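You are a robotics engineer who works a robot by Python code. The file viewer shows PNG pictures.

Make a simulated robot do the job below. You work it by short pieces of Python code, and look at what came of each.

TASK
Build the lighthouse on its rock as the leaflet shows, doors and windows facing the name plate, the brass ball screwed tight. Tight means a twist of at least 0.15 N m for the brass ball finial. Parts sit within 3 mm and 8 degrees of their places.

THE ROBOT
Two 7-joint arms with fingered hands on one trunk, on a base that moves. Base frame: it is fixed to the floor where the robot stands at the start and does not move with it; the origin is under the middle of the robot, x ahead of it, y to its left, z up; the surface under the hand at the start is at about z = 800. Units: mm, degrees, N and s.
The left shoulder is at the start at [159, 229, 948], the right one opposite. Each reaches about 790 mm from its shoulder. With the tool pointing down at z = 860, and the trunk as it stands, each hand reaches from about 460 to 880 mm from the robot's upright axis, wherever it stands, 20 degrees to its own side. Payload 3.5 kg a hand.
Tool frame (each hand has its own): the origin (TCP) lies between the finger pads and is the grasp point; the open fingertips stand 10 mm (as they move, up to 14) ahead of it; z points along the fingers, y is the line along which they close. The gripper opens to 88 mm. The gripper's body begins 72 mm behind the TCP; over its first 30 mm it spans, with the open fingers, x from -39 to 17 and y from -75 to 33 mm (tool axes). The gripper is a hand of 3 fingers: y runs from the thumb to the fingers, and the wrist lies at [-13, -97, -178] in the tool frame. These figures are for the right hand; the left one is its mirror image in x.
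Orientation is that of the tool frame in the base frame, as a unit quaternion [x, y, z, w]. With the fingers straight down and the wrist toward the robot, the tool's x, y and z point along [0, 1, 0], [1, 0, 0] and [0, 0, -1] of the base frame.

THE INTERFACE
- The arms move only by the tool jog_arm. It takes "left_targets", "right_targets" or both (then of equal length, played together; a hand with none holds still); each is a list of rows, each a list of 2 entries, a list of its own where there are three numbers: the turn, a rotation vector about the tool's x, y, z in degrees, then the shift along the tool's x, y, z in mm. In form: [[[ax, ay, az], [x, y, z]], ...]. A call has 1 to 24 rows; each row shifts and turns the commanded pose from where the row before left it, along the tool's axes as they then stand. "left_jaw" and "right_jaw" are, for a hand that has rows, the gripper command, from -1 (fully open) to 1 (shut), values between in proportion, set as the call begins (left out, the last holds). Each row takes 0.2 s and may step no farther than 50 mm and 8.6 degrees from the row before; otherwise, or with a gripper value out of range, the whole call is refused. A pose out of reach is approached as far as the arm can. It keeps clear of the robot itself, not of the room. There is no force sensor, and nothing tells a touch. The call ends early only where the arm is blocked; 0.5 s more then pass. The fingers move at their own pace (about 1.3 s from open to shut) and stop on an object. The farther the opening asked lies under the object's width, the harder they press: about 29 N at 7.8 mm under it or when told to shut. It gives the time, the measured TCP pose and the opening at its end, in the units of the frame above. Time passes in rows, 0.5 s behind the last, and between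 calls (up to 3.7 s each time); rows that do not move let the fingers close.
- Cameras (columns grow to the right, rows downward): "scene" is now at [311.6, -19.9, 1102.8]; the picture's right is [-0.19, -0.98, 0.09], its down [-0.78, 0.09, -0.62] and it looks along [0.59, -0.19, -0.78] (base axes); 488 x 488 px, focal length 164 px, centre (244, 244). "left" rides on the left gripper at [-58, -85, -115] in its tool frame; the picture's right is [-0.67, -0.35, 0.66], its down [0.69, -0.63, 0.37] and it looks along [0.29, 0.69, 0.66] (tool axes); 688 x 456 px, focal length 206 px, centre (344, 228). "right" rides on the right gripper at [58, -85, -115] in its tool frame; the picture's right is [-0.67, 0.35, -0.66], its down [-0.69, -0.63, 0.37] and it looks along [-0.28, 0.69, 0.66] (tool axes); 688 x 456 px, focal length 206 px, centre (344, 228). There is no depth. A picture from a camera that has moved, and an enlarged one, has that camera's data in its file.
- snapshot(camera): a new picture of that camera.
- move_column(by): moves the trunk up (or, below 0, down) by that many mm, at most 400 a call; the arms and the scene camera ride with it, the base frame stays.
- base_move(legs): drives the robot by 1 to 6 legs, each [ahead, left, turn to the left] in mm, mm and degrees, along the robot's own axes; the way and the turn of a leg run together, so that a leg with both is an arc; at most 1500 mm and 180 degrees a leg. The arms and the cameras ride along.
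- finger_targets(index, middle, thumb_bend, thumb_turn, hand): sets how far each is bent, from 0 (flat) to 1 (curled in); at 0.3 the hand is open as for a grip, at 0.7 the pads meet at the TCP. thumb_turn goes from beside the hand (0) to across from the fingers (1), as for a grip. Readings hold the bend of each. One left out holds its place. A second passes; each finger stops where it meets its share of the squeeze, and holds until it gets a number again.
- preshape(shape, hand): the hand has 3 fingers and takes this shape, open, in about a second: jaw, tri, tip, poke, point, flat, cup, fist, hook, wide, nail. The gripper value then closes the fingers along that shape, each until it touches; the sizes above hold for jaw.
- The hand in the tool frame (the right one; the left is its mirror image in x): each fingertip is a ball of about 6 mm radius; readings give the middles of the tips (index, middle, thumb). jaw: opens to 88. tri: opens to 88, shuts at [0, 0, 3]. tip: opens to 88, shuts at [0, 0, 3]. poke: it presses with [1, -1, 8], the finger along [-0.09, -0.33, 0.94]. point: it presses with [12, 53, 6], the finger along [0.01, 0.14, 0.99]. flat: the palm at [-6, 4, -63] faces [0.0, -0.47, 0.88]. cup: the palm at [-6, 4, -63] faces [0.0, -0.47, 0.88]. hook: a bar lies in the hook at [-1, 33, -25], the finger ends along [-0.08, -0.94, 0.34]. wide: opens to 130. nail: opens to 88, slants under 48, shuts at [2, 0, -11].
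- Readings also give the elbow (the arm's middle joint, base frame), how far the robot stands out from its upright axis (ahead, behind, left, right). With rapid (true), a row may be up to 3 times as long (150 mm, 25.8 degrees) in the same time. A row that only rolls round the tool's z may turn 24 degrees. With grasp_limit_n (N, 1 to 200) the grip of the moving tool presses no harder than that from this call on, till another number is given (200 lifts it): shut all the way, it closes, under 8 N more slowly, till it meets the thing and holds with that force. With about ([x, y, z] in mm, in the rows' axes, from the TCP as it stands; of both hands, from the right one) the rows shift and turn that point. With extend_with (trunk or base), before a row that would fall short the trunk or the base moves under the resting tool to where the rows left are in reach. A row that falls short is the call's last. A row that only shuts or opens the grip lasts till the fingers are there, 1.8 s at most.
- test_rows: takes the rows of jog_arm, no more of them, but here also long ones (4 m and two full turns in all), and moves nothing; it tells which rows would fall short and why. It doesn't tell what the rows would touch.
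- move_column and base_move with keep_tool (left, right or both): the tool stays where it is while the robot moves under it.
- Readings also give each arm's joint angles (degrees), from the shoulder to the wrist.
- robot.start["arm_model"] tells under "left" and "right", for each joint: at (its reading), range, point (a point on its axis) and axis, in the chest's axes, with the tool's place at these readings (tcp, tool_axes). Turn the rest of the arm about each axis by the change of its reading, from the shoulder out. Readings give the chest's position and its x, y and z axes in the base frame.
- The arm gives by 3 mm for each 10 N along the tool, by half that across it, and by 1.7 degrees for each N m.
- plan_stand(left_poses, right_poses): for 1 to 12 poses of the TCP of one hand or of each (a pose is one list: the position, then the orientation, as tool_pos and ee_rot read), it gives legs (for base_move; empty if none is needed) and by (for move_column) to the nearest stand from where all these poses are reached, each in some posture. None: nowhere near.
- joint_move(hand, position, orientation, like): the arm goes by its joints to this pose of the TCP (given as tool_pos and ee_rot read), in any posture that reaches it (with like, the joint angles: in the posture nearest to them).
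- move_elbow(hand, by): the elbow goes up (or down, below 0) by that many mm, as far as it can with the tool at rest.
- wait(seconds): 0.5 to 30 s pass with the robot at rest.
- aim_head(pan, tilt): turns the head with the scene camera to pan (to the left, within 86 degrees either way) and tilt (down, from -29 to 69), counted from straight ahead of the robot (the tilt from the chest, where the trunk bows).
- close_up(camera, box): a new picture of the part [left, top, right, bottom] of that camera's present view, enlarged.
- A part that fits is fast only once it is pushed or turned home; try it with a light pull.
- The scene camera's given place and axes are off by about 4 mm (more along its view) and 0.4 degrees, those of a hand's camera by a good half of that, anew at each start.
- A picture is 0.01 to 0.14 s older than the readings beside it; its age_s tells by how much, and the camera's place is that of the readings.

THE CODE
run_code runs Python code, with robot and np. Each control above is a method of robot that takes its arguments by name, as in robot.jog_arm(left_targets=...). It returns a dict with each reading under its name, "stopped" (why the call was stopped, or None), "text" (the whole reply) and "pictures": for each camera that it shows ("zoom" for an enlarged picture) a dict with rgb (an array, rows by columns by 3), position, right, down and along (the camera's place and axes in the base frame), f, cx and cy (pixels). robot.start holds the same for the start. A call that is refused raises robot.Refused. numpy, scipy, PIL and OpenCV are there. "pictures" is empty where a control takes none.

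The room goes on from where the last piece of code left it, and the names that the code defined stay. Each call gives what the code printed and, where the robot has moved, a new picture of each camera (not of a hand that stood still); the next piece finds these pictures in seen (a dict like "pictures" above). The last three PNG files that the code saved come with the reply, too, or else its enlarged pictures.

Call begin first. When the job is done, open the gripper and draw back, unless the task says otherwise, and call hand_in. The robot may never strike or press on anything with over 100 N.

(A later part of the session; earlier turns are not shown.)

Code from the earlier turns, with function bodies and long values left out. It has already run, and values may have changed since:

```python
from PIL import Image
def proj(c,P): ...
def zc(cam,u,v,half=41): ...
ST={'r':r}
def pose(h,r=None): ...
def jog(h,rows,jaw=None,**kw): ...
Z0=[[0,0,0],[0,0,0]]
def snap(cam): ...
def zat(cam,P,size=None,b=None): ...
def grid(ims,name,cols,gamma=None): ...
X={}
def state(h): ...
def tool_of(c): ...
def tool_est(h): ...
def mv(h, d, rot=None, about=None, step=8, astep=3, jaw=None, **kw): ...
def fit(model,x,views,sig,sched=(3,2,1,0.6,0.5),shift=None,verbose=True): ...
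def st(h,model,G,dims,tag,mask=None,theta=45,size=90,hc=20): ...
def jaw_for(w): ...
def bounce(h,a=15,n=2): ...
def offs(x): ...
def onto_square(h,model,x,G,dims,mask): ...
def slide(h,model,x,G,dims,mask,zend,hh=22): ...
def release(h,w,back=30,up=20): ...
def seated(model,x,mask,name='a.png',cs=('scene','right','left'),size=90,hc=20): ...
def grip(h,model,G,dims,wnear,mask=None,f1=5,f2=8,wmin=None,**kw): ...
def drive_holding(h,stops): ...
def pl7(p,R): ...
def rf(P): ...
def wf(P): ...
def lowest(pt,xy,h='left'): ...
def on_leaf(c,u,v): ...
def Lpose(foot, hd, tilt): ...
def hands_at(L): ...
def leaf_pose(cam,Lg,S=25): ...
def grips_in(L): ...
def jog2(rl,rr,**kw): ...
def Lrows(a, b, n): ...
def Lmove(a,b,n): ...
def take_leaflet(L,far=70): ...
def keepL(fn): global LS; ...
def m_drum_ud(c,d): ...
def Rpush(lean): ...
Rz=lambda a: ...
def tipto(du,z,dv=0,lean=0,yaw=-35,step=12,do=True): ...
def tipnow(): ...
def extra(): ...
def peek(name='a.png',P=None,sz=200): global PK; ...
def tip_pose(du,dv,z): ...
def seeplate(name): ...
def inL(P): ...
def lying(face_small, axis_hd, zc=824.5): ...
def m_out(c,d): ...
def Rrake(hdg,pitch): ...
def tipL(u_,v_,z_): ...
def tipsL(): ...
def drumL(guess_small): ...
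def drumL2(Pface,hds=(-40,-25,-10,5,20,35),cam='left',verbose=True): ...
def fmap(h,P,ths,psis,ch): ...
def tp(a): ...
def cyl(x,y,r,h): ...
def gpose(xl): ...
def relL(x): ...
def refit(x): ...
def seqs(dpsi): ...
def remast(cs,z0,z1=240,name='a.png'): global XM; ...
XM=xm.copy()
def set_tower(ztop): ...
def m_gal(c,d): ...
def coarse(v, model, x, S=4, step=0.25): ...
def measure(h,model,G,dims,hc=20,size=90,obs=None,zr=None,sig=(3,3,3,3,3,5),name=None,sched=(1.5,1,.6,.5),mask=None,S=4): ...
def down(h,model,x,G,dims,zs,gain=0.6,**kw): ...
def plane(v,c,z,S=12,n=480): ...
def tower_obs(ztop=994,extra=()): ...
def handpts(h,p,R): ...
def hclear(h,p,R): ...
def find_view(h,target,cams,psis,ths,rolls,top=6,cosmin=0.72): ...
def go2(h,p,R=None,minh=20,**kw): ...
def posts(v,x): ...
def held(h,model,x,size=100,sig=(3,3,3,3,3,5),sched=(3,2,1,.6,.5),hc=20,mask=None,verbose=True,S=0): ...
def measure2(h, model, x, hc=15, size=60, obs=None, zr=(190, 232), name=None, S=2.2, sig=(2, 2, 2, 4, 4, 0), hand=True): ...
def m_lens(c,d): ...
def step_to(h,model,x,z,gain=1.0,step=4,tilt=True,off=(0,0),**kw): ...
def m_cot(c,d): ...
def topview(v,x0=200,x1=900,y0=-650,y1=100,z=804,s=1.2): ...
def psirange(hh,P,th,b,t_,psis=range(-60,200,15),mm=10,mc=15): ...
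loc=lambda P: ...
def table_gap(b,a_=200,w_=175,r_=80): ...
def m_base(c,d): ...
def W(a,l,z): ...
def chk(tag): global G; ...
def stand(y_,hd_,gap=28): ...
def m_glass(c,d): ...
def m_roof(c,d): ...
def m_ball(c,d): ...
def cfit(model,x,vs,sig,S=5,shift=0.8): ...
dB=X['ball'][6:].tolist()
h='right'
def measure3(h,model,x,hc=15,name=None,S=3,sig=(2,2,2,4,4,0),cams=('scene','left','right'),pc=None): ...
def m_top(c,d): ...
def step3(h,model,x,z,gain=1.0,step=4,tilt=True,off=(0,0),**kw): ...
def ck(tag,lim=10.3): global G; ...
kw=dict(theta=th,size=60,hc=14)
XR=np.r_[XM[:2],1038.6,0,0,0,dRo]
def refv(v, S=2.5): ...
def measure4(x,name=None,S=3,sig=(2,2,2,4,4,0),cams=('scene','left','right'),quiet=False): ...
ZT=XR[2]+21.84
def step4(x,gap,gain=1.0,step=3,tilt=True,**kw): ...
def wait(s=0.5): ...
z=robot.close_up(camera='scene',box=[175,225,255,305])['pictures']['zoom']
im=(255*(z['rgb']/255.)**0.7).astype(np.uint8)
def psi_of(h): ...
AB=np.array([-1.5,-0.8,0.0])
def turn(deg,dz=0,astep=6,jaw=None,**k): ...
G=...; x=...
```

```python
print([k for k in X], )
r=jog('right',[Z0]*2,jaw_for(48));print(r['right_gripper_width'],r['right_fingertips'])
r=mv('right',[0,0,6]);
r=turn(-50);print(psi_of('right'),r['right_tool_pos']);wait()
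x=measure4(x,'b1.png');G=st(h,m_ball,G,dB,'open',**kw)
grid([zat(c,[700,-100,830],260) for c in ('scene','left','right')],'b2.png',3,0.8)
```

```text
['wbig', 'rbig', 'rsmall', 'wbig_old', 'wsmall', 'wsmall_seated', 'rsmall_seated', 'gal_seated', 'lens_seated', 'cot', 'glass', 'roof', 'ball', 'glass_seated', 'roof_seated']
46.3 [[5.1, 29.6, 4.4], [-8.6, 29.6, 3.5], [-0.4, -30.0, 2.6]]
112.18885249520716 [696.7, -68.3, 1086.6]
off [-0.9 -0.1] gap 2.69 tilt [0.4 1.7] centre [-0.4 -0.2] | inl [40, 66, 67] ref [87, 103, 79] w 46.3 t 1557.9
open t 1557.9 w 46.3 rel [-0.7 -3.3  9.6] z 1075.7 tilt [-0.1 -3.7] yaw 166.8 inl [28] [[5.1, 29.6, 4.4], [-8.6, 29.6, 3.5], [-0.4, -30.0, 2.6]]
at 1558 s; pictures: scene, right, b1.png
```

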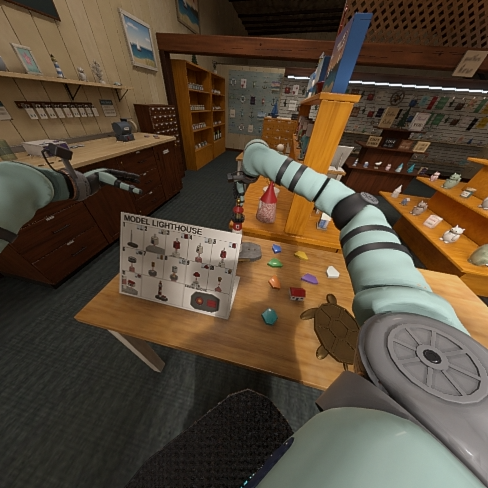

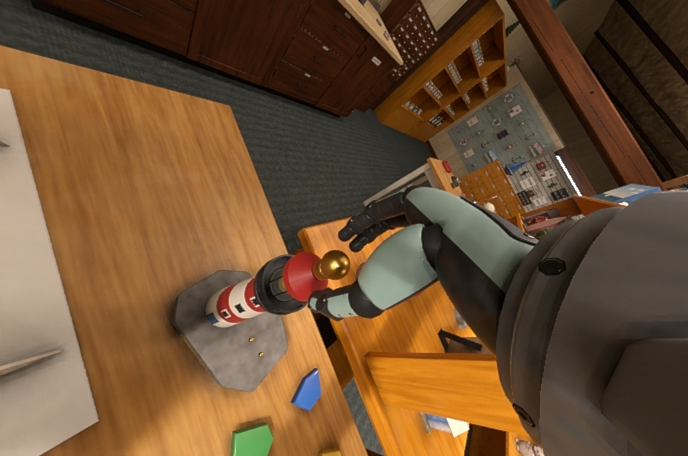

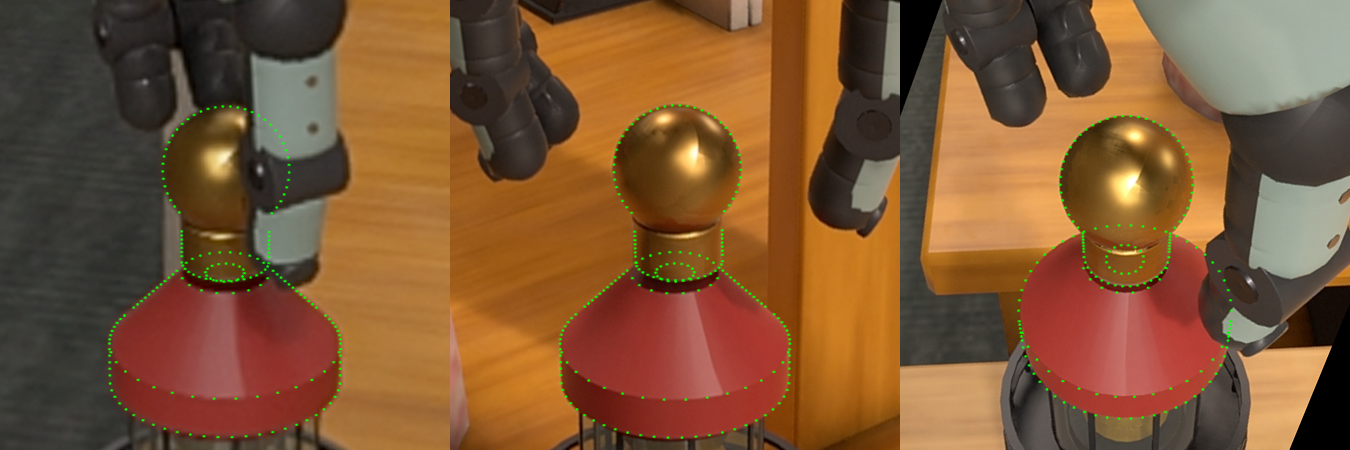

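```python
AB=np.array([-2.1,0.4,0.0])
def relball(gap):
    # ball in the right tool frame, by the hand's camera (roof + ball)
    v0=zat('right',[XM[0],XM[1],1070],95);o,r_,u,s=coarse(v0,m_roof,XR,7)
    v=dict(v0,position=v0['position']-o[0]*r_-o[1]*u)
    xb=np.r_[XM[0]-0.6,XM[1],ZT+gap,0,0,0,dB]
    o2,r2,u2,s2=coarse(v,m_ball,xb,2)
    # offset across the view; depth along the view is taken from the height reading
    d=o[0]*r_+o[1]*u+o2[0]*r2+o2[1]*u2;a=np.cross(r_,u);d=d-a*(d[2]-DZ)/a[2]
    p,R=tool_of(v0);return R.T@(xb[:3]+d-p),p,R,xb[:3]+d
DZ=2.3
print(relball(2.7))
def rockview(name=None):
    vs=[zat(c,[700,-100,830],260) for c in ('scene','left')]
    if name: grid(vs,name,2,0.8)
    return vs
RV0=rockview('b2.png')
r=turn(-48);print(psi_of('right'),r['right_tool_pos'],r['right_joint angles']);wait();print(relball(2.7))
```

```text
(array([ 1.8, -2.1, 19.9]), array([ 694.6,  -67.4, 1085.4]), array([[-0.4,  0.9,  0. ],
       [ 0.9,  0.4, -0. ],
       [-0. ,  0. , -1. ]]), array([ 692.7,  -66.6, 1065.4]))
160.0828928914438 [694.3, -68.1, 1086.5] [77.8, 65.2, -43.1, 59.5, 120.6, -86.5, -1.0]
(array([ 0.6, -1.6, 18.7]), array([ 693.9,  -69. , 1084.2]), array([[-0.9,  0.3,  0. ],
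       [ 0.3,  0.9,  0. ],
       [-0. ,  0. , -1. ]]), array([ 693.1,  -69.8, 1065.4]))
at 1560 s; pictures: scene, right, b2.png
```

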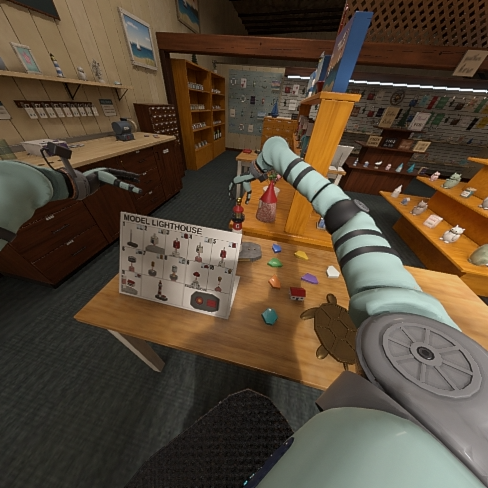

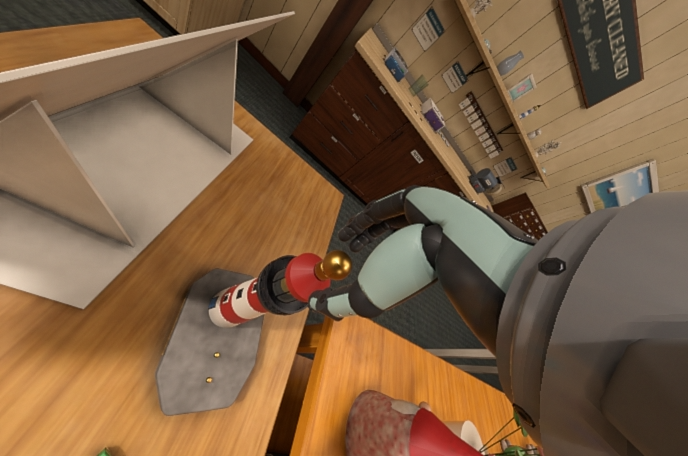

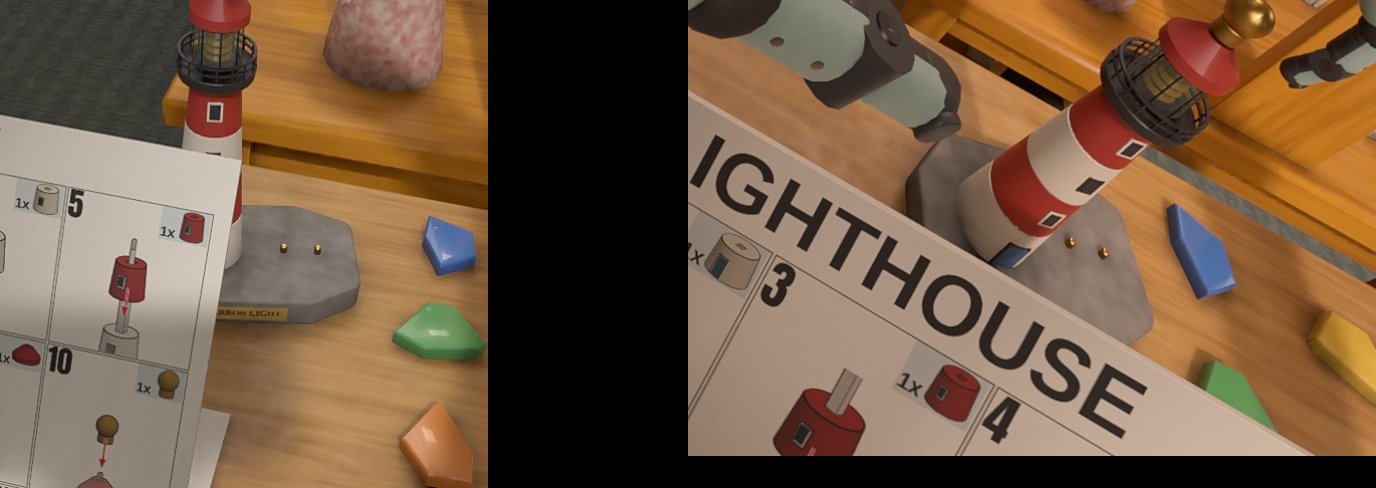

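```python
import cv2
PTS={'pegs':[701,-140,832],'blue':[748,-275,810],'roof':[692,-66.6,1030]}
def rockshift(ref=None,cam='scene'):
    v=zat(cam,[705,-150,870],330) if ref is None else None
    if ref is None:
        b=snap(cam);u,w=proj(b,[705,-165,880]);half=48 if cam=='scene' else 60
        return dict(v=zc(cam,u,w,half),box=(u,w,half))
    v=zc(cam,*ref['box']);a=cv2.cvtColor(ref['v']['rgb'],cv2.COLOR_RGB2GRAY);b=cv2.cvtColor(v['rgb'],cv2.COLOR_RGB2GRAY);out={}
    for k,P in PTS.items():
        u,w=np.round(proj(ref['v'],P)).astype(int);n=32;m=14
        T=a[w-n:w+n,u-n:u+n];I=b[w-n-m:w+n+m,u-n-m:u+n+m]
        if T.shape!=(2*n,2*n) or I.shape!=(2*n+2*m,)*2: continue
        C=cv2.matchTemplate(I,T,cv2.TM_CCOEFF_NORMED);j,i=np.unravel_index(C.argmax(),C.shape)
        sub=lambda c:0.5*(c[0]-c[2])/(c[0]-2*c[1]+c[2]) if len(c)==3 else 0
        d=np.array([i-m+sub(C[j,i-1:i+2]),j-m+sub(C[j-1:j+2,i])]);sc=((np.array(P)-v['position'])@v['along'])/v['f']
        out[k]=(d*sc,C.max())
    return ' '.join('%s %s(%.2f)'%(k,np.round(d-(out['blue'][0] if k!='blue' else 0),1),c) for k,(d,c) in out.items())
RS=rockshift();print(rockshift(RS),[proj(RS['v'],P) for P in PTS.values()])
def align(gap,zrel=16.5,n=2):
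    for i in range(n):
        b=np.mean([relball(gap)[0] for _ in range(1)],0);e=b-np.array([-0.8,-1.8,zrel])
        if np.abs(e).max()<0.8: break
        jog('right',[[[0,0,0],e.tolist()]])
    return b
print(align(2.7),relball(2.7)[0])
r=jog('right',[Z0]*3,jaw_for(10),grasp_limit_n=8);print(r['right_gripper_width'],r['right_fingertips'])
G=st(h,m_ball,(relball(2.7)[0],G[1]),dB,'grip',**kw);print(rockshift(RS))
for i in range(2):
    r=turn(52,-0.1);print(r['stopped'],'psi',psi_of('right'),r['right_tool_pos'],r['right_joint angles'])
    G=st(h,m_ball,G,dB,'turn',**kw);print(rockshift(RS))
```

```text
pegs [ 0. -0.](1.00) blue [-0.  0.](1.00) roof [ 0. -0.](1.00) [array([209.6, 282.1]), array([339. , 279.2]), array([143.3, 100.3])]
[-0.4 -1.4 16.9] [-0.4 -1.4 16.9]
19.6 [[4.9, 15.3, 3.5], [-9.6, 15.7, 2.7], [0.1, -13.9, 2.1]]
grip t 1562.6 w 19.6 rel [-1.2 -0.8 17.4] z 1064.9 tilt [ 1.1 -1.2] yaw -145.4 inl [53] [[4.9, 15.3, 3.5], [-9.6, 15.7, 2.7], [0.1, -13.9, 2.1]]
pegs [-0.1  0.1](0.95) blue [ 0.4 -0.1](0.98) roof [0. 0.](0.93)
None psi 108.23951842748633 [693.0, -66.4, 1083.7] [83.1, 69.6, -57.6, 79.6, 90.6, -88.1, 72.6]
turn t 1564.8 w 18.9 rel [ 0.2 -1.7 18. ] z 1063.8 tilt [ 1.6 -2.8] yaw 163.0 inl [43] [[4.9, 15.3, 3.5], [-10.0, 14.6, 2.5], [0.7, -14.0, 1.3]]
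pegs [ 0. -0.](0.98) blue [1.  0.1](0.96) roof [ 0.3 -0.1](0.94)
None psi 56.21248054457527 [697.9, -66.0, 1082.8] [96.1, 55.2, -73.2, 62.9, 100.9, -124.0, 134.9]
turn t 1567.0 w 19.4 rel [-0.3 -2.  17.3] z 1063.7 tilt [-0.8 -0.5] yaw 111.0 inl [51] [[4.9, 13.7, 3.4], [-8.6, 15.0, 1.8], [0.6, -15.1, 1.6]]
pegs [0.3 0.1](0.95) blue [ 0.9 -0.2](0.67) roof [ 0.6 -0.1](0.95)
at 1567 s; pictures: scene, right, 3853_zoom.png, 3859_zoom.png, 3860_zoom.png
```

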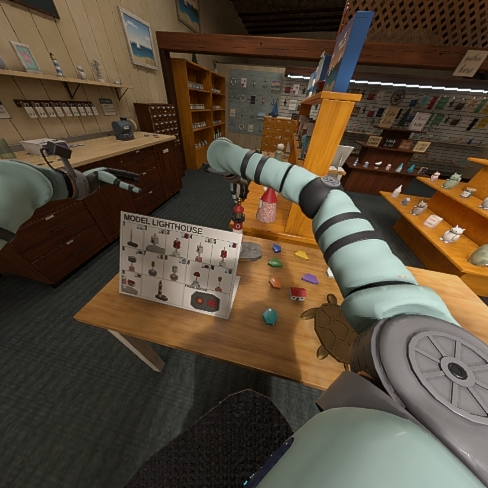

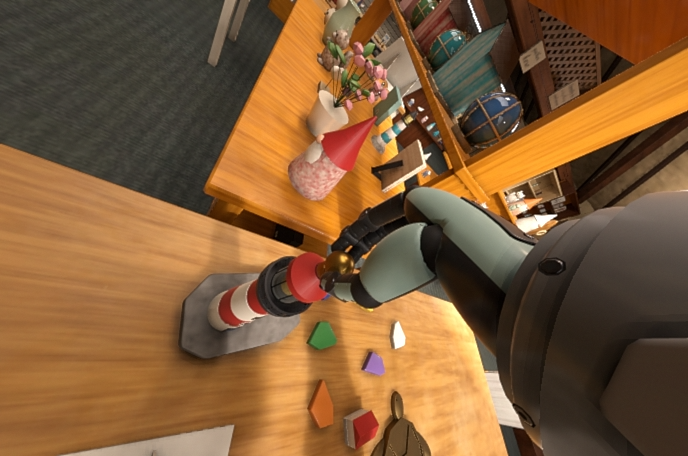

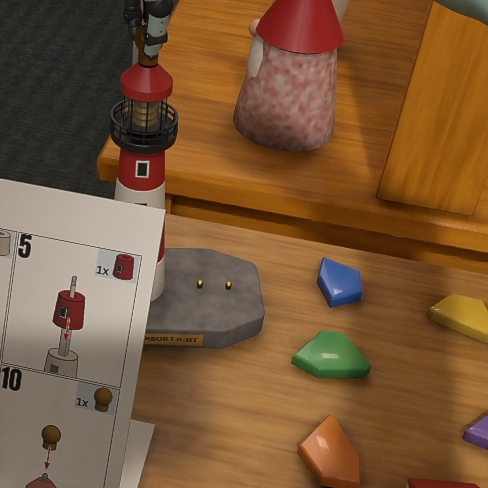

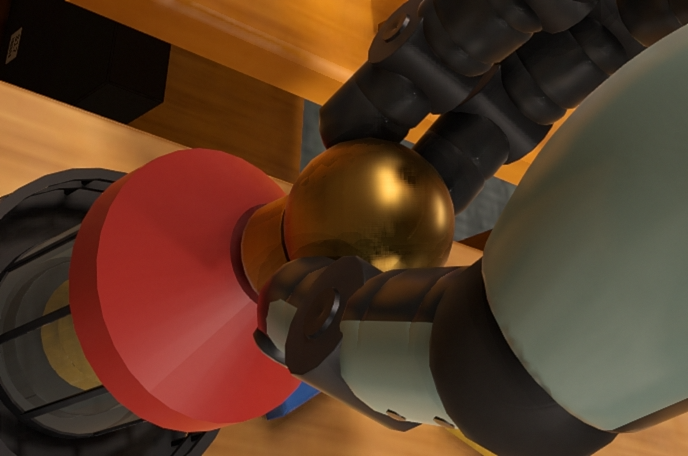

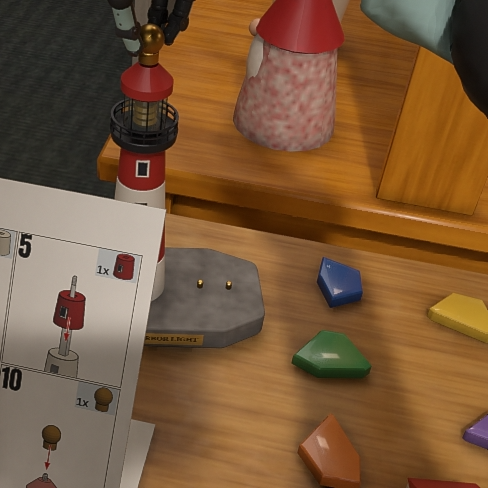

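```python
GAP=2.4
def upright():
    R=tool_est('right')[1];z=R[:,2];e=np.degrees(np.cross(z,[0,0,-1]));return e
def reset(psi=162,name='b1.png'):
    global x,GAP
    r=jog('right',[Z0]*2,jaw_for(46));assert r['right_gripper_width']>38
    r=turn(psi_of('right')-psi,0,astep=8);assert not r['stopped']
    e=upright()
    if np.abs(e).max()>0.7: mv('right',[0,0,0],e)
    wait();x=measure4(x,name);GAP=x[2]-ZT
def stroke(F=8,end=60,w=10,zrel=17):
    global G
    b=align(GAP,zrel)
    r=jog('right',[Z0]*3,jaw_for(w),grasp_limit_n=F);print(' grip',b,r['right_gripper_width'],r['right_fingertips'],rockshift(RS))
    r=turn(psi_of('right')-end,-0.25);G=st(h,m_ball,G,dB,' end',**kw);print(' ',r['stopped'],'psi %.0f'%psi_of('right'),rockshift(RS))
    return r
for i in range(3):
    reset();r=stroke()
    if r['stopped']: break
reset()
```

```text
off [-0.7 -0. ] gap 2.35 tilt [0.2 1. ] centre [-0.4 -0.1] | inl [58, 64, 70] ref [87, 101, 63] w 43.6 t 1572.8
 grip [-0.4 -1.5 16.9] 15.9 [[4.8, 13.1, 3.7], [-9.6, 14.8, 4.3], [0.2, -15.4, 2.5]] pegs [ 0.  -0.1](0.96) blue [ 0.7 -0.1](0.96) roof [ 0.1 -0.1](0.97)
 end t 1578.5 w 15.9 rel [ 0.1 -3.9 16.6] z 1065.6 tilt [0.6 0.7] yaw 114.4 inl [45] [[4.8, 13.1, 3.7], [-8.4, 13.8, 4.1], [0.2, -15.4, 2.5]]
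  None psi 60 pegs [0.9 0.1](0.92) blue [-0.4  5.5](0.75) roof [1.1 0.7](0.94)
off [-0.9 -0. ] gap 2.22 tilt [0.  1.3] centre [-0.5 -0. ] | inl [55, 67, 67] ref [88, 97, 72] w 44.6 t 1583.9
 grip [-1.3 -0.6 18.6] 21.3 [[5.2, 13.7, 2.6], [-9.6, 14.5, 2.8], [0.2, -14.2, 1.9]] pegs [ 0.3 -0.1](0.99) blue [-0.4  3. ](0.96) roof [0.3 0.3](0.98)
 end t 1590.5 w 19.6 rel [-0.3 -2.8 16.1] z 1065.0 tilt [1.8 2.3] yaw 114.8 inl [49] [[4.9, 14.3, 3.1], [-9.6, 14.5, 2.8], [0.2, -14.2, 1.9]]
  None psi 60 pegs [0.6 0.1](0.93) blue [-0.2  3. ](0.76) roof [0.6 0.4](0.93)
off [-0.9 -0. ] gap 2.05 tilt [-0.   1.5] centre [-0.5  0. ] | inl [54, 68, 63] ref [92, 100, 74] w 43.3 t 1596.1
 grip [-0.9 -1.1 17.6] 15.7 [[4.3, 13.2, 3.2], [-8.4, 13.7, 3.1], [0.1, -15.4, 3.4]] pegs [-0.3 -0. ](0.91) blue [ 0.9 -3.4](0.96) roof [-0.2 -0.5](0.97)
 end t 1601.6 w 13.8 rel [-0.5 -2.3 17. ] z 1063.0 tilt [4.3 2.2] yaw 114.7 inl [52] [[5.4, 13.6, 4.0], [-8.4, 13.7, 3.1], [-0.5, -13.6, 2.2]]
  None psi 60 pegs [-0.5 -0.1](0.92) blue [ 1.6 -3.3](0.75) roof [-0.3 -0.8](0.93)
off [-0.7  0. ] gap 1.76 tilt [0.3 0.9] centre [-0.4 -0.1] | inl [57, 68, 69] ref [85, 101, 71] w 44.3 t 1606.6
at 1607 s; pictures: scene, right, b1.png
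```

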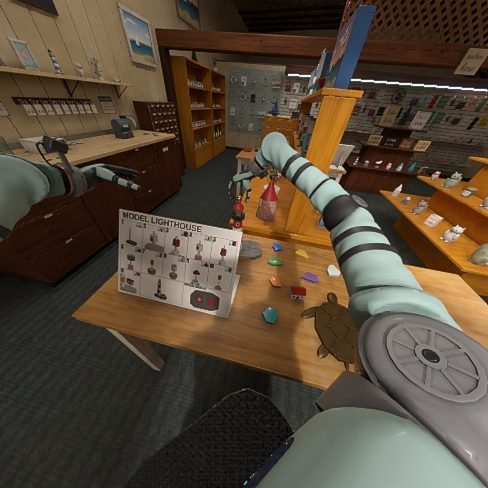

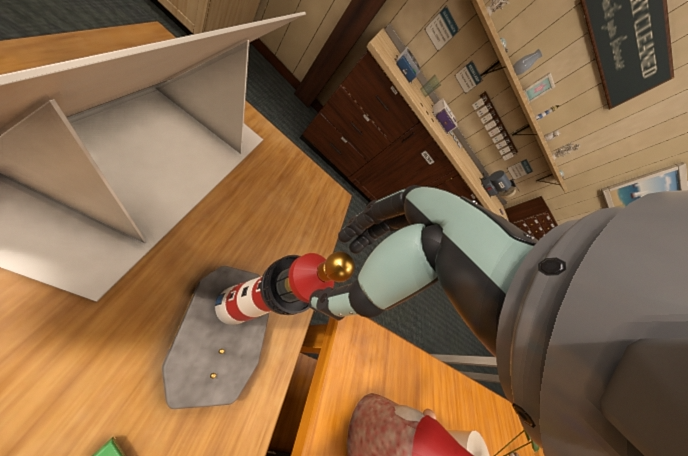

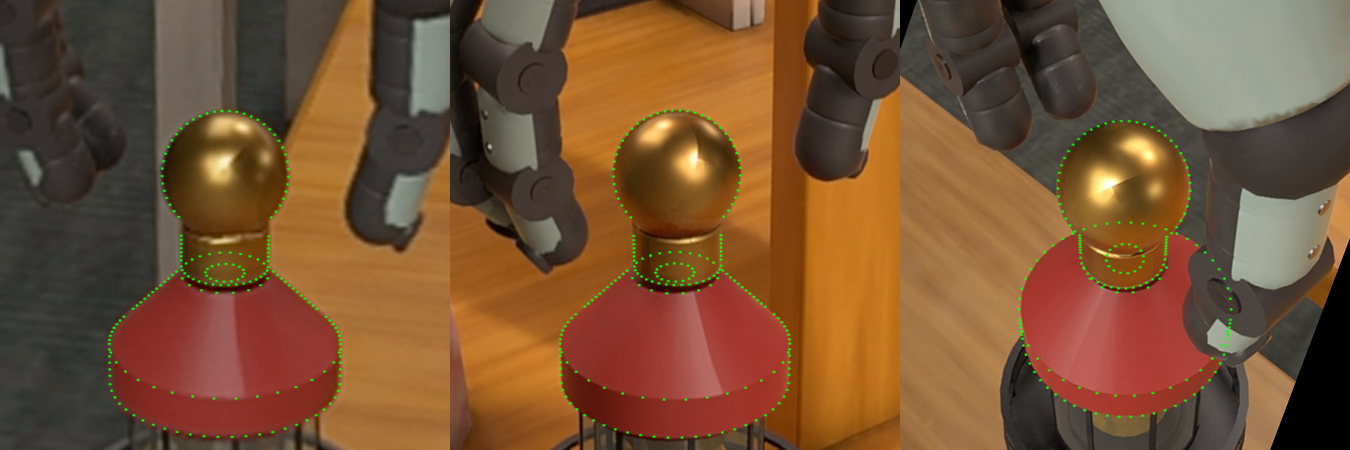

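```python
print(upright(),ST['r']['chest position'] if 'chest position' in ST['r'] else '',ST['r']['right_tool_pos'],ST['r']['right_joint angles'])
def stroke(F=10,end=60,w=10,zrel=17,astep=6):
    global G
    b=align(GAP,zrel)
    r=jog('right',[Z0]*6,jaw_for(w),grasp_limit_n=F);print(' grip',b,r['right_gripper_width'],r['right_fingertips'],rockshift(RS))
    r=turn(psi_of('right')-end,-0.25,astep=astep);G=st(h,m_ball,G,dB,' end',**kw);print(' ',r['stopped'],'psi %.0f'%psi_of('right'),upright(),rockshift(RS))
    return r
RS=rockshift()
for i in range(3):
    r=stroke();reset()
    if r['stopped']: break
```

```text
[ 0.1 -0.4  0. ] [-28.6, -134.0, 1156.4] [693.8, -67.2, 1084.1] [81.0, 64.6, -46.4, 56.5, 123.8, -89.0, -2.3]
 grip [-1.3 -2.  17. ] 16.6 [[5.2, 13.1, 3.2], [-9.0, 13.2, 2.5], [0.3, -14.0, 2.3]] pegs [-0. -0.](0.99) blue [ 0.1 -0. ](0.99) roof [-0. -0.](0.99)
 end t 1612.4 w 16.9 rel [ 0.1 -2.7 17.5] z 1063.4 tilt [3.2 2. ] yaw 114.8 inl [52] [[5.8, 13.2, 3.5], [-10.4, 13.9, 3.0], [1.1, -14.7, 1.7]]
  None psi 60 [-0.2 -0.1 -0. ] pegs [0.7 0.2](0.92) blue [-0.   2.3](0.79) roof [0.7 0.2](0.97)
off [-0.5  0. ] gap 1.50 tilt [0.3 0.5] centre [-0.4 -0.1] | inl [48, 61, 63] ref [84, 100, 68] w 43.8 t 1617.5
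 grip [-1.3 -1.8 17.1] 17.7 [[5.8, 13.6, 3.8], [-8.4, 13.4, 3.5], [0.8, -15.1, 2.3]] pegs [ 0.1 -0.1](0.98) blue [-0.   1.9](0.99) roof [0. 0.](0.96)
 end t 1624.1 w 16.3 rel [-0.8 -2.6 17.8] z 1063.8 tilt [2.1 1.1] yaw 114.9 inl [51] [[5.0, 13.1, 3.8], [-9.9, 14.0, 3.1], [0.1, -15.6, 2.5]]
  None psi 60 [-0.3  0.3  0. ] pegs [0.6 0. ](0.93) blue [-0.1  3.7](0.79) roof [0.6 0.3](0.93)
off [-0.9 -0.1] gap 1.11 tilt [0.1 1.7] centre [-0.4 -0.1] | inl [43, 63, 66] ref [78, 102, 73] w 44.2 t 1629.7
 grip [-0.7 -1.8 18.1] 16.1 [[5.4, 12.7, 3.3], [-9.9, 14.5, 2.9], [-0.4, -15.2, 2.2]] pegs [ 0.3 -0. ](0.94) blue [0.  3.8](0.99) roof [0.3 0.2](0.94)
 end t 1636.8 w 15.8 rel [-1.1 -3.1 16.7] z 1063.0 tilt [-0.1 -0.1] yaw 114.7 inl [52] [[5.2, 11.9, 4.6], [-9.9, 14.5, 2.9], [-0.4, -15.2, 2.2]]
  None psi 60 [-0.2  0.5  0. ] pegs [0.5 0.1](0.97) blue [0.4 2. ](0.79) roof [0.5 0.3](0.96)
off [-0.6 -0.1] gap 0.86 tilt [0.1 0.6] centre [-0.4 -0.1] | inl [49, 61, 65] ref [80, 99, 71] w 44.2 t 1642.2
at 1642 s; pictures: scene, b1.png
```

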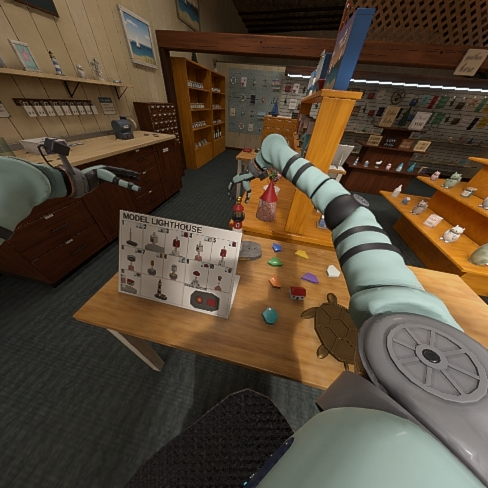

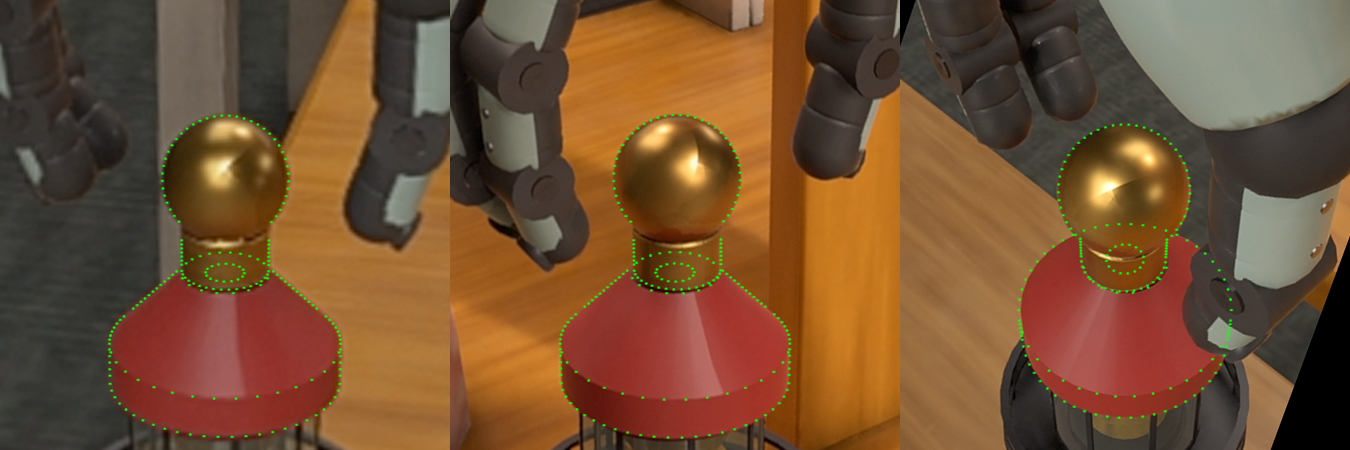

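```python
for i in range(2):
    r=stroke();reset()
    if r['stopped'] or GAP<0.35: break
grid([zat(c,[692,-66.6,1062],50) for c in ('scene','left','right')],'b2.png',3,0.7)
```

```text
grip [-0.5 -1.8 16.5] 15.5 [[6.0, 13.6, 3.2], [-9.2, 13.0, 4.4], [-0.1, -15.2, 2.0]] pegs [0.1 0. ](0.98) blue [-0.1  2.7](0.99) roof [0.1 0.2](0.97)
 end t 1649.5 w 16.5 rel [-0.4 -1.7 16.7] z 1061.6 tilt [-0.6 -0.2] yaw 114.4 inl [50] [[5.1, 13.0, 3.5], [-9.2, 13.0, 4.4], [-0.7, -15.2, 1.7]]
  None psi 60 [ 0.6 -0.2  0. ] pegs [0.9 0.2](0.98) blue [-0.9  6.7](0.76) roof [0.9 0.8](0.95)
off [-0.4  0.1] gap 0.08 tilt [ 0.4 -0.1] centre [-0.4 -0. ] | inl [51, 48, 65] ref [84, 101, 67] w 44.5 t 1655.6
at 1656 s; pictures: scene, b1.png
```

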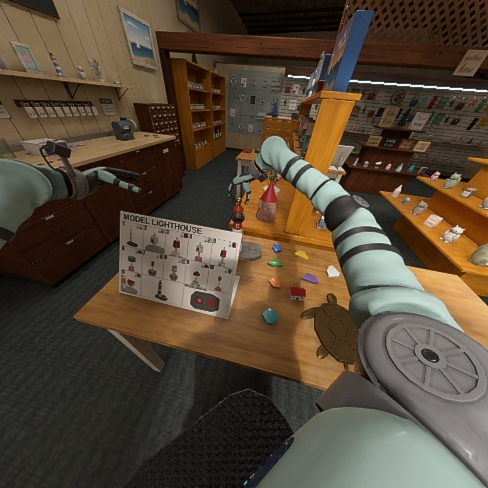

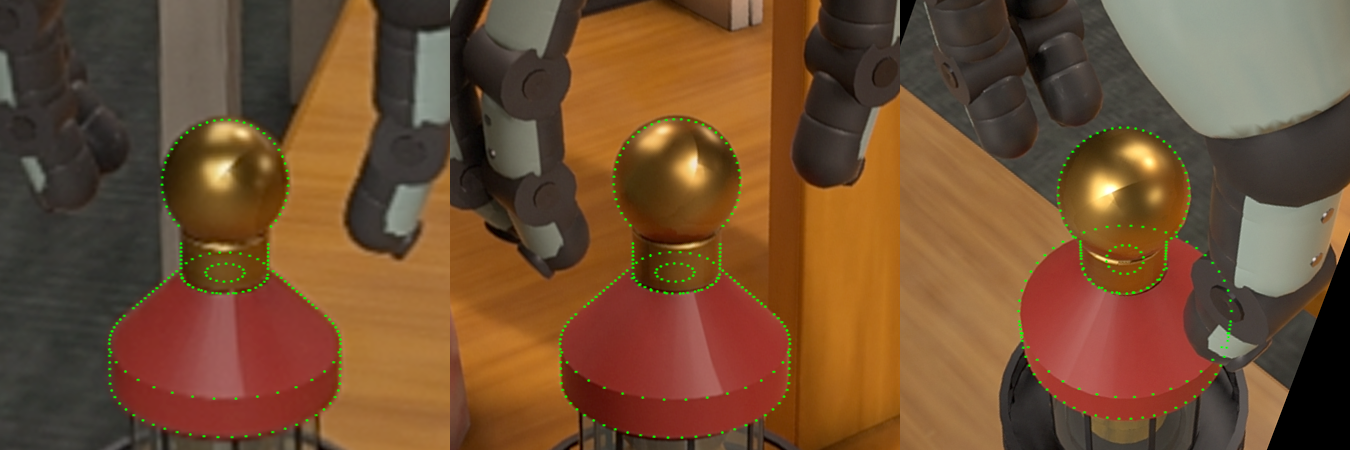

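```python
def m_sph(c,d): return m_ball(c,d)[:1]
def gap2(g0=0.5,name=None):
    out=[];ims=[]
    for c in ('scene','left'):
        v0=zat(c,[XM[0],XM[1],1064],70);v,n=refv(v0);xb=np.r_[XM[0]-0.4,XM[1]-0.1,ZT+g0,0,0,0,dB]
        xb=fit(m_sph,xb,[v],[0.05,0.05,2,0,0,0]+[0]*4,(1,.6,.4,.3),verbose=False);out.append((round(xb[2]-ZT,2),ST['inl'][0],n));ims.append(v0)
    if name: grid(ims,name,2,0.7)
    return out
print(gap2(0.5),gap2(0.1),gap2(0.9))
def zoomup(c,P,size,S=700):
    v=zat(c,P,size);u,w=proj(v,P);n=size/2*v['f']/((np.array(P)-v['position'])@v['along'])
    return np.array(Image.fromarray(v['rgb']).crop((int(u-n),int(w-n),int(u+n),int(w+n))).resize((S,S),Image.BICUBIC))
grid([zoomup(c,[692,-66.6,1063],40,460) for c in ('scene','left','right')],'b3.png',3,0.7)
```

```text
[(np.float64(0.5), 29, 90), (np.float64(0.72), 39, 103)] [(np.float64(0.5), 29, 88), (np.float64(0.72), 39, 100)] [(np.float64(0.45), 30, 84), (np.float64(0.71), 39, 103)]
at 1656 s; pictures: b3.png
```

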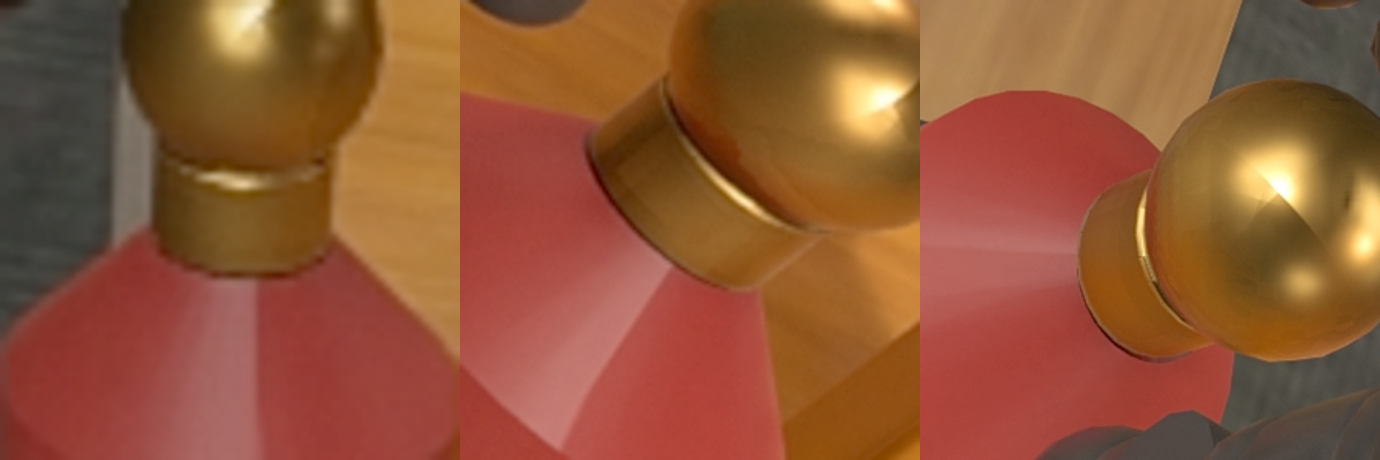

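```python
LOG=[]
def rec(tag):
    g=gap2(max(GAP,0));LOG.append((tag,g,zat('left',[692,-66.6,1075],30),zat('right',[692,-66.6,1075],30)));print(tag,[float(a[0]) for a in g],[a[1] for a in g],rockshift(RS));return np.mean([a[0] for a in g])
def reset(psi=162):
    global GAP
    r=jog('right',[Z0]*2,jaw_for(46));assert r['right_gripper_width']>38
    r=turn(psi_of('right')-psi,0,astep=8);assert not r['stopped']
    e=upright()
    if np.abs(e).max()>0.7: mv('right',[0,0,0],e)
    wait();GAP=rec('t%.0f'%ST['r']['time'])
GAP=0.6;GAP=rec('start')
for i in range(2):
    r=stroke();reset()
    if r['stopped']: break
def crop(v,P,size,S):
    u,w=proj(v,P);n=size/2*v['f']/((np.array(P)-v['position'])@v['along'])
    return np.array(Image.fromarray(v['rgb']).crop((int(u-n),int(w-n),int(u+n),int(w+n))).resize((S,S),Image.BICUBIC))
grid([crop(l[k],[692,-66.6,1075],44,450) for k in (2,3) for l in LOG[-3:]],'b3.png',3,0.7)
```

```text
start [0.48, 0.71] [30, 39] pegs [0.7 0.1](0.91) blue [-1.2  5.4](0.98) roof [0.5 0.7](0.96)
 grip [-0.  -2.2 16.4] 16.5 [[4.7, 12.9, 2.6], [-9.5, 14.7, 3.9], [-0.3, -15.8, 1.6]] pegs [0.8 0.2](0.95) blue [-0.9  5.4](0.98) roof [0.7 0.8](0.93)
 end t 1662.0 w 16.2 rel [ 0.2 -2.8 16.9] z 1062.9 tilt [-0.2 -1.5] yaw 115.0 inl [49] [[4.7, 12.9, 2.6], [-9.1, 12.9, 2.6], [-0.1, -15.8, 1.4]]
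  None psi 60 [0.3 0.2 0. ] pegs [ 0.6 -0.1](0.97) blue [-0.4  4. ](0.79) roof [0.6 0.3](0.95)
t1668 [0.15, 0.47] [31, 38] pegs [-0.  0.](0.97) blue [ 0.2 -1.1](0.99) roof [ 0.  -0.1](0.94)
 grip [-0.3 -1.6 17. ] 15.1 [[6.2, 13.3, 2.8], [-9.9, 14.0, 3.5], [-1.1, -14.5, 2.3]] pegs [-0.1 -0.1](0.98) blue [ 0.9 -1. ](0.99) roof [-0.1 -0.4](0.97)
 end t 1674.4 w 15.2 rel [ 0.2 -2.  16.8] z 1060.9 tilt [-0.1 -1.6] yaw 114.8 inl [48] [[5.2, 12.5, 2.5], [-9.7, 12.4, 2.6], [-1.1, -14.5, 2.3]]
  None psi 60 [0.1 0.2 0. ] pegs [-0.  -0.2](0.97) blue [ 0.9 -0.6](0.78) roof [ 0.  -0.9](0.97)
t1681 [-0.14, 0.18] [30, 39] pegs [-0.4 -0.4](0.96) blue [ 0.3 -1.2](0.98) roof [-0.3 -0.7](0.96)
at 1681 s; pictures: scene, b3.png
```

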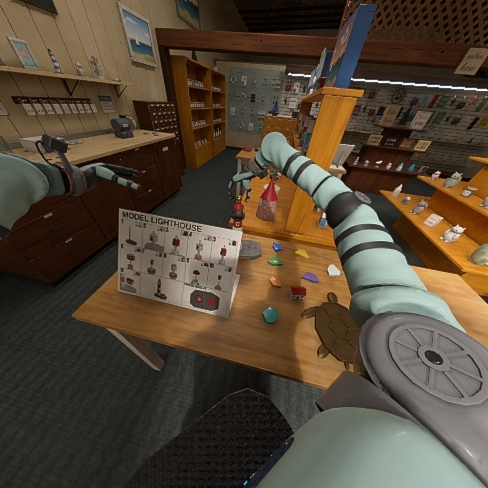

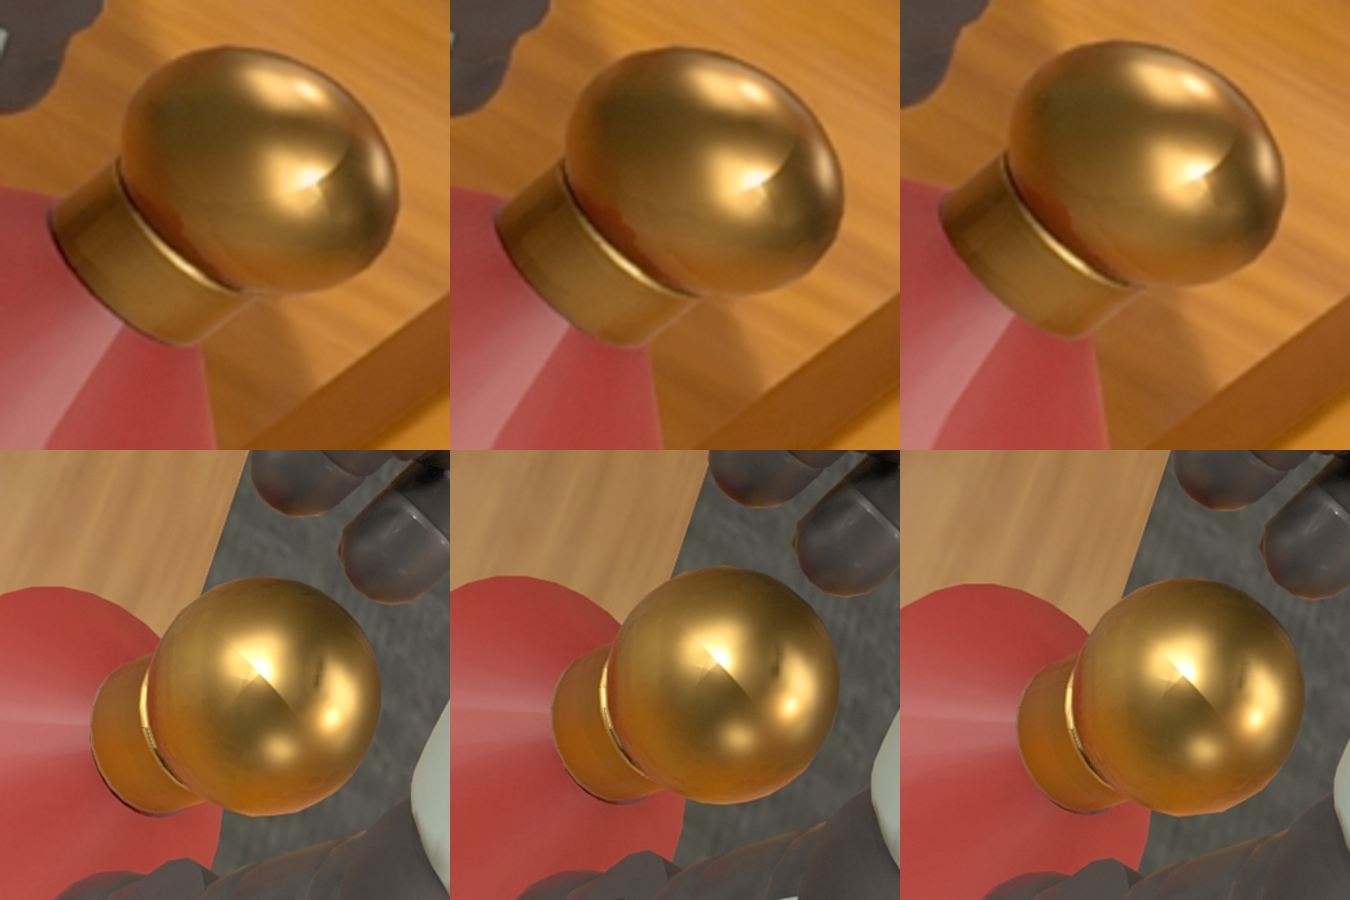

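```python
def slow(F=10,w=10,zrel=17,n=5,da=20,name='b3.png'):
    global G
    b=align(GAP,zrel)
    r=jog('right',[Z0]*6,jaw_for(w),grasp_limit_n=F);print(' grip',b,r['right_gripper_width'],r['right_fingertips'],rockshift(RS))
    ims=[crop(zat('right',[692,-66.6,1075],60),[692,-66.6,1075],70,400)]
    for i in range(n):
        p0=psi_of('right');r=turn(da,-0.03,astep=5);s=rockshift(RS);print(' ',r['stopped'],'dpsi %.1f'%(p0-psi_of('right')),r['right_gripper_width'],r['right_fingertips'],r['right_bend'],s)
        ims.append(crop(zat('right',[692,-66.6,1075],60),[692,-66.6,1075],70,400))
        if r['stopped'] or np.abs(np.array(s.split('[')[1].split(']')[0].split(),float)).max()>2: break
    grid(ims,name,3,0.7);return r
RS=rockshift()
r=slow();reset()
```

```text
grip [-0.1 -2.  15.8] 16.8 [[6.0, 12.2, 3.0], [-10.6, 12.9, 3.0], [0.2, -14.9, 1.6]] pegs [ 0.1 -0.1](0.95) blue [0.5 0.1](0.98) roof [ 0.1 -0.2](0.98)
  None dpsi 19.9 15.4 [[5.2, 11.8, 3.7], [-10.1, 14.2, 4.3], [0.2, -14.9, 1.6]] [0.64, 0.63, 0.62, 1.0] pegs [ 0.2 -0.1](0.98) blue [-0.1  4. ](0.93) roof [0.2 0.2](0.96)
  None dpsi 19.8 14.7 [[4.3, 11.6, 3.2], [-8.1, 13.1, 4.0], [0.2, -14.9, 1.6]] [0.64, 0.63, 0.62, 1.0] pegs [0.3 0. ](0.93) blue [0.2 3.9](0.93) roof [0.3 0.2](0.94)
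  None dpsi 20.3 16.1 [[6.3, 12.7, 3.7], [-9.4, 14.4, 3.3], [-0.4, -14.1, 2.2]] [0.65, 0.63, 0.62, 1.0] pegs [ 0.3 -0. ](0.95) blue [0.  3.9](0.98) roof [0.3 0.2](0.92)
  None dpsi 19.8 15.6 [[6.3, 12.7, 3.7], [-8.7, 13.5, 3.0], [0.0, -15.6, 2.6]] [0.65, 0.64, 0.62, 1.0] pegs [0.6 0.1](0.96) blue [0.1 3.9](0.94) roof [0.6 0.3](0.97)
  None dpsi 20.1 15.5 [[6.3, 12.7, 3.7], [-8.7, 13.5, 3.0], [0.0, -15.6, 2.6]] [0.65, 0.64, 0.62, 1.0] pegs [0.5 0.2](0.96) blue [0.4 2.9](0.79) roof [0.4 0.4](0.97)
t1696 [-0.34, -0.06] [27, 38] pegs [ 0.1 -0.1](0.97) blue [-0.3  2. ](0.98) roof [0.1 0.2](0.94)
at 1696 s; pictures: scene, b3.png
```

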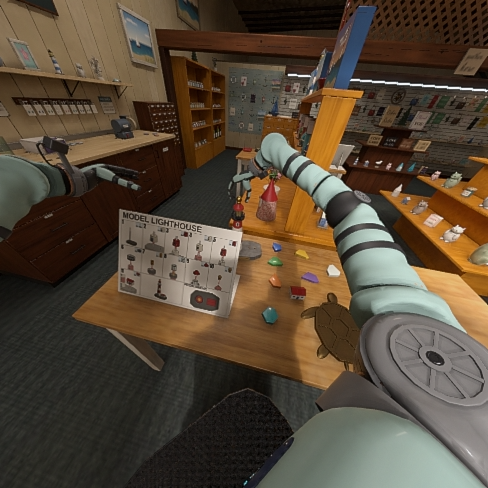

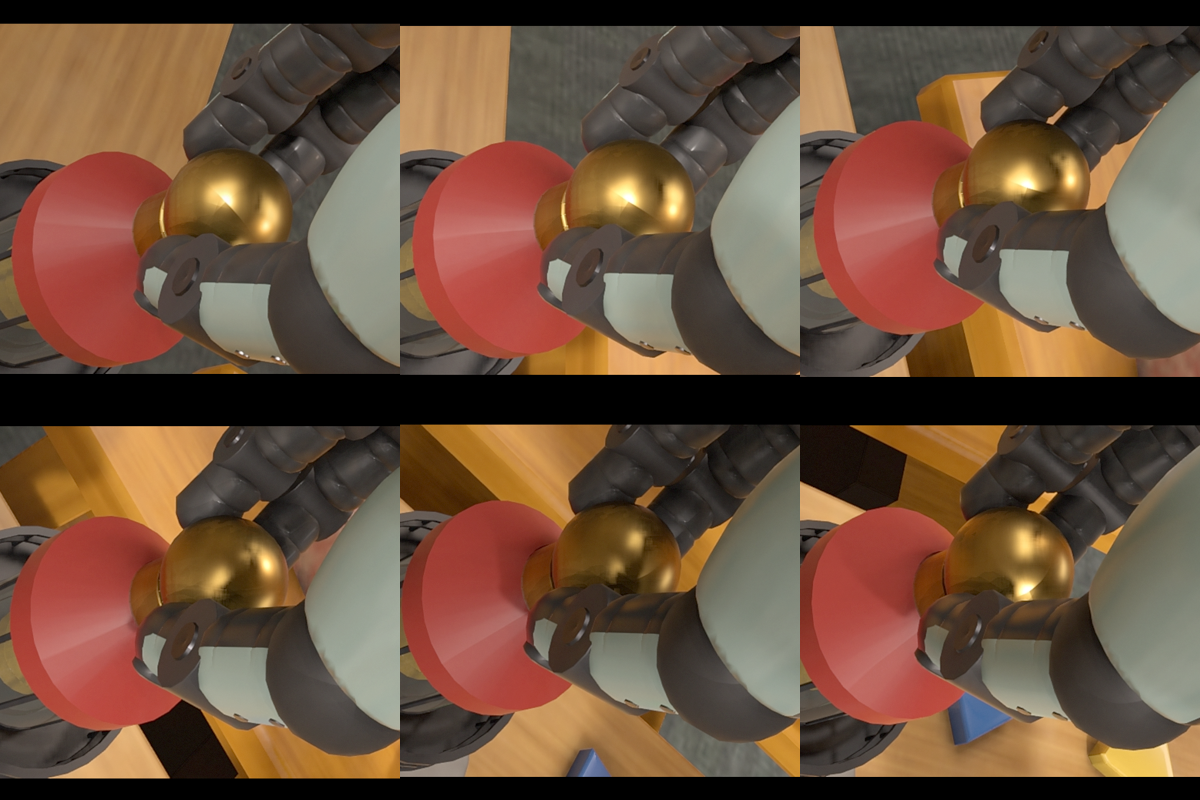

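```python
r=slow();reset()
grid([crop(l[k],[692,-66.6,1072],44,450) for k in (2,3) for l in LOG[-3:]],'b2.png',3,0.7)
```

```text
grip [-1.4 -1.  18.5] 16.6 [[5.5, 12.8, 2.7], [-9.7, 12.8, 3.2], [-0.2, -14.7, 2.1]] pegs [0.1 0. ](0.98) blue [0.  1.9](0.99) roof [0.1 0.2](0.95)
  None dpsi 20.3 15.7 [[5.1, 13.5, 3.2], [-9.7, 13.7, 4.0], [0.9, -14.8, 1.6]] [0.64, 0.63, 0.62, 1.0] pegs [ 0.1 -0.1](0.96) blue [0.6 2. ](0.92) roof [ 0.1 -0. ](0.95)
  None dpsi 19.8 14.8 [[6.1, 11.9, 2.8], [-9.7, 12.5, 2.8], [0.3, -14.3, 2.4]] [0.64, 0.64, 0.62, 1.0] pegs [0.2 0.1](0.95) blue [0.5 1.7](0.91) roof [0.2 0.2](0.94)
  None dpsi 20.2 15.3 [[6.1, 11.9, 2.8], [-9.6, 12.8, 4.0], [0.3, -14.3, 2.4]] [0.64, 0.63, 0.62, 1.0] pegs [ 0.1 -0.1](0.95) blue [0.6 1.9](0.96) roof [0.1 0. ](0.95)
  None dpsi 20.1 13.9 [[6.1, 11.9, 2.8], [-9.8, 13.2, 3.0], [-0.4, -13.2, 2.2]] [0.64, 0.64, 0.63, 1.0] pegs [ 0.5 -0.5](0.97) blue [-1.5 10.2](0.93) roof [0.9 0.1](0.92)
  None dpsi 19.9 13.9 [[6.1, 11.9, 2.8], [-9.8, 13.2, 3.0], [-0.4, -13.2, 2.2]] [0.64, 0.64, 0.63, 1.0] pegs [ 0.7 -0.3](0.93) blue [-1.3 10.3](0.80) roof [1.  0.4](0.90)
t1712 [-0.37, 0.03] [25, 16] pegs [ 0.6 -0.1](0.92) blue [-2.3 10.3](0.98) roof [0.5 1. ](0.89)
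at 1712 s; pictures: scene, b3.png, b2.png
```

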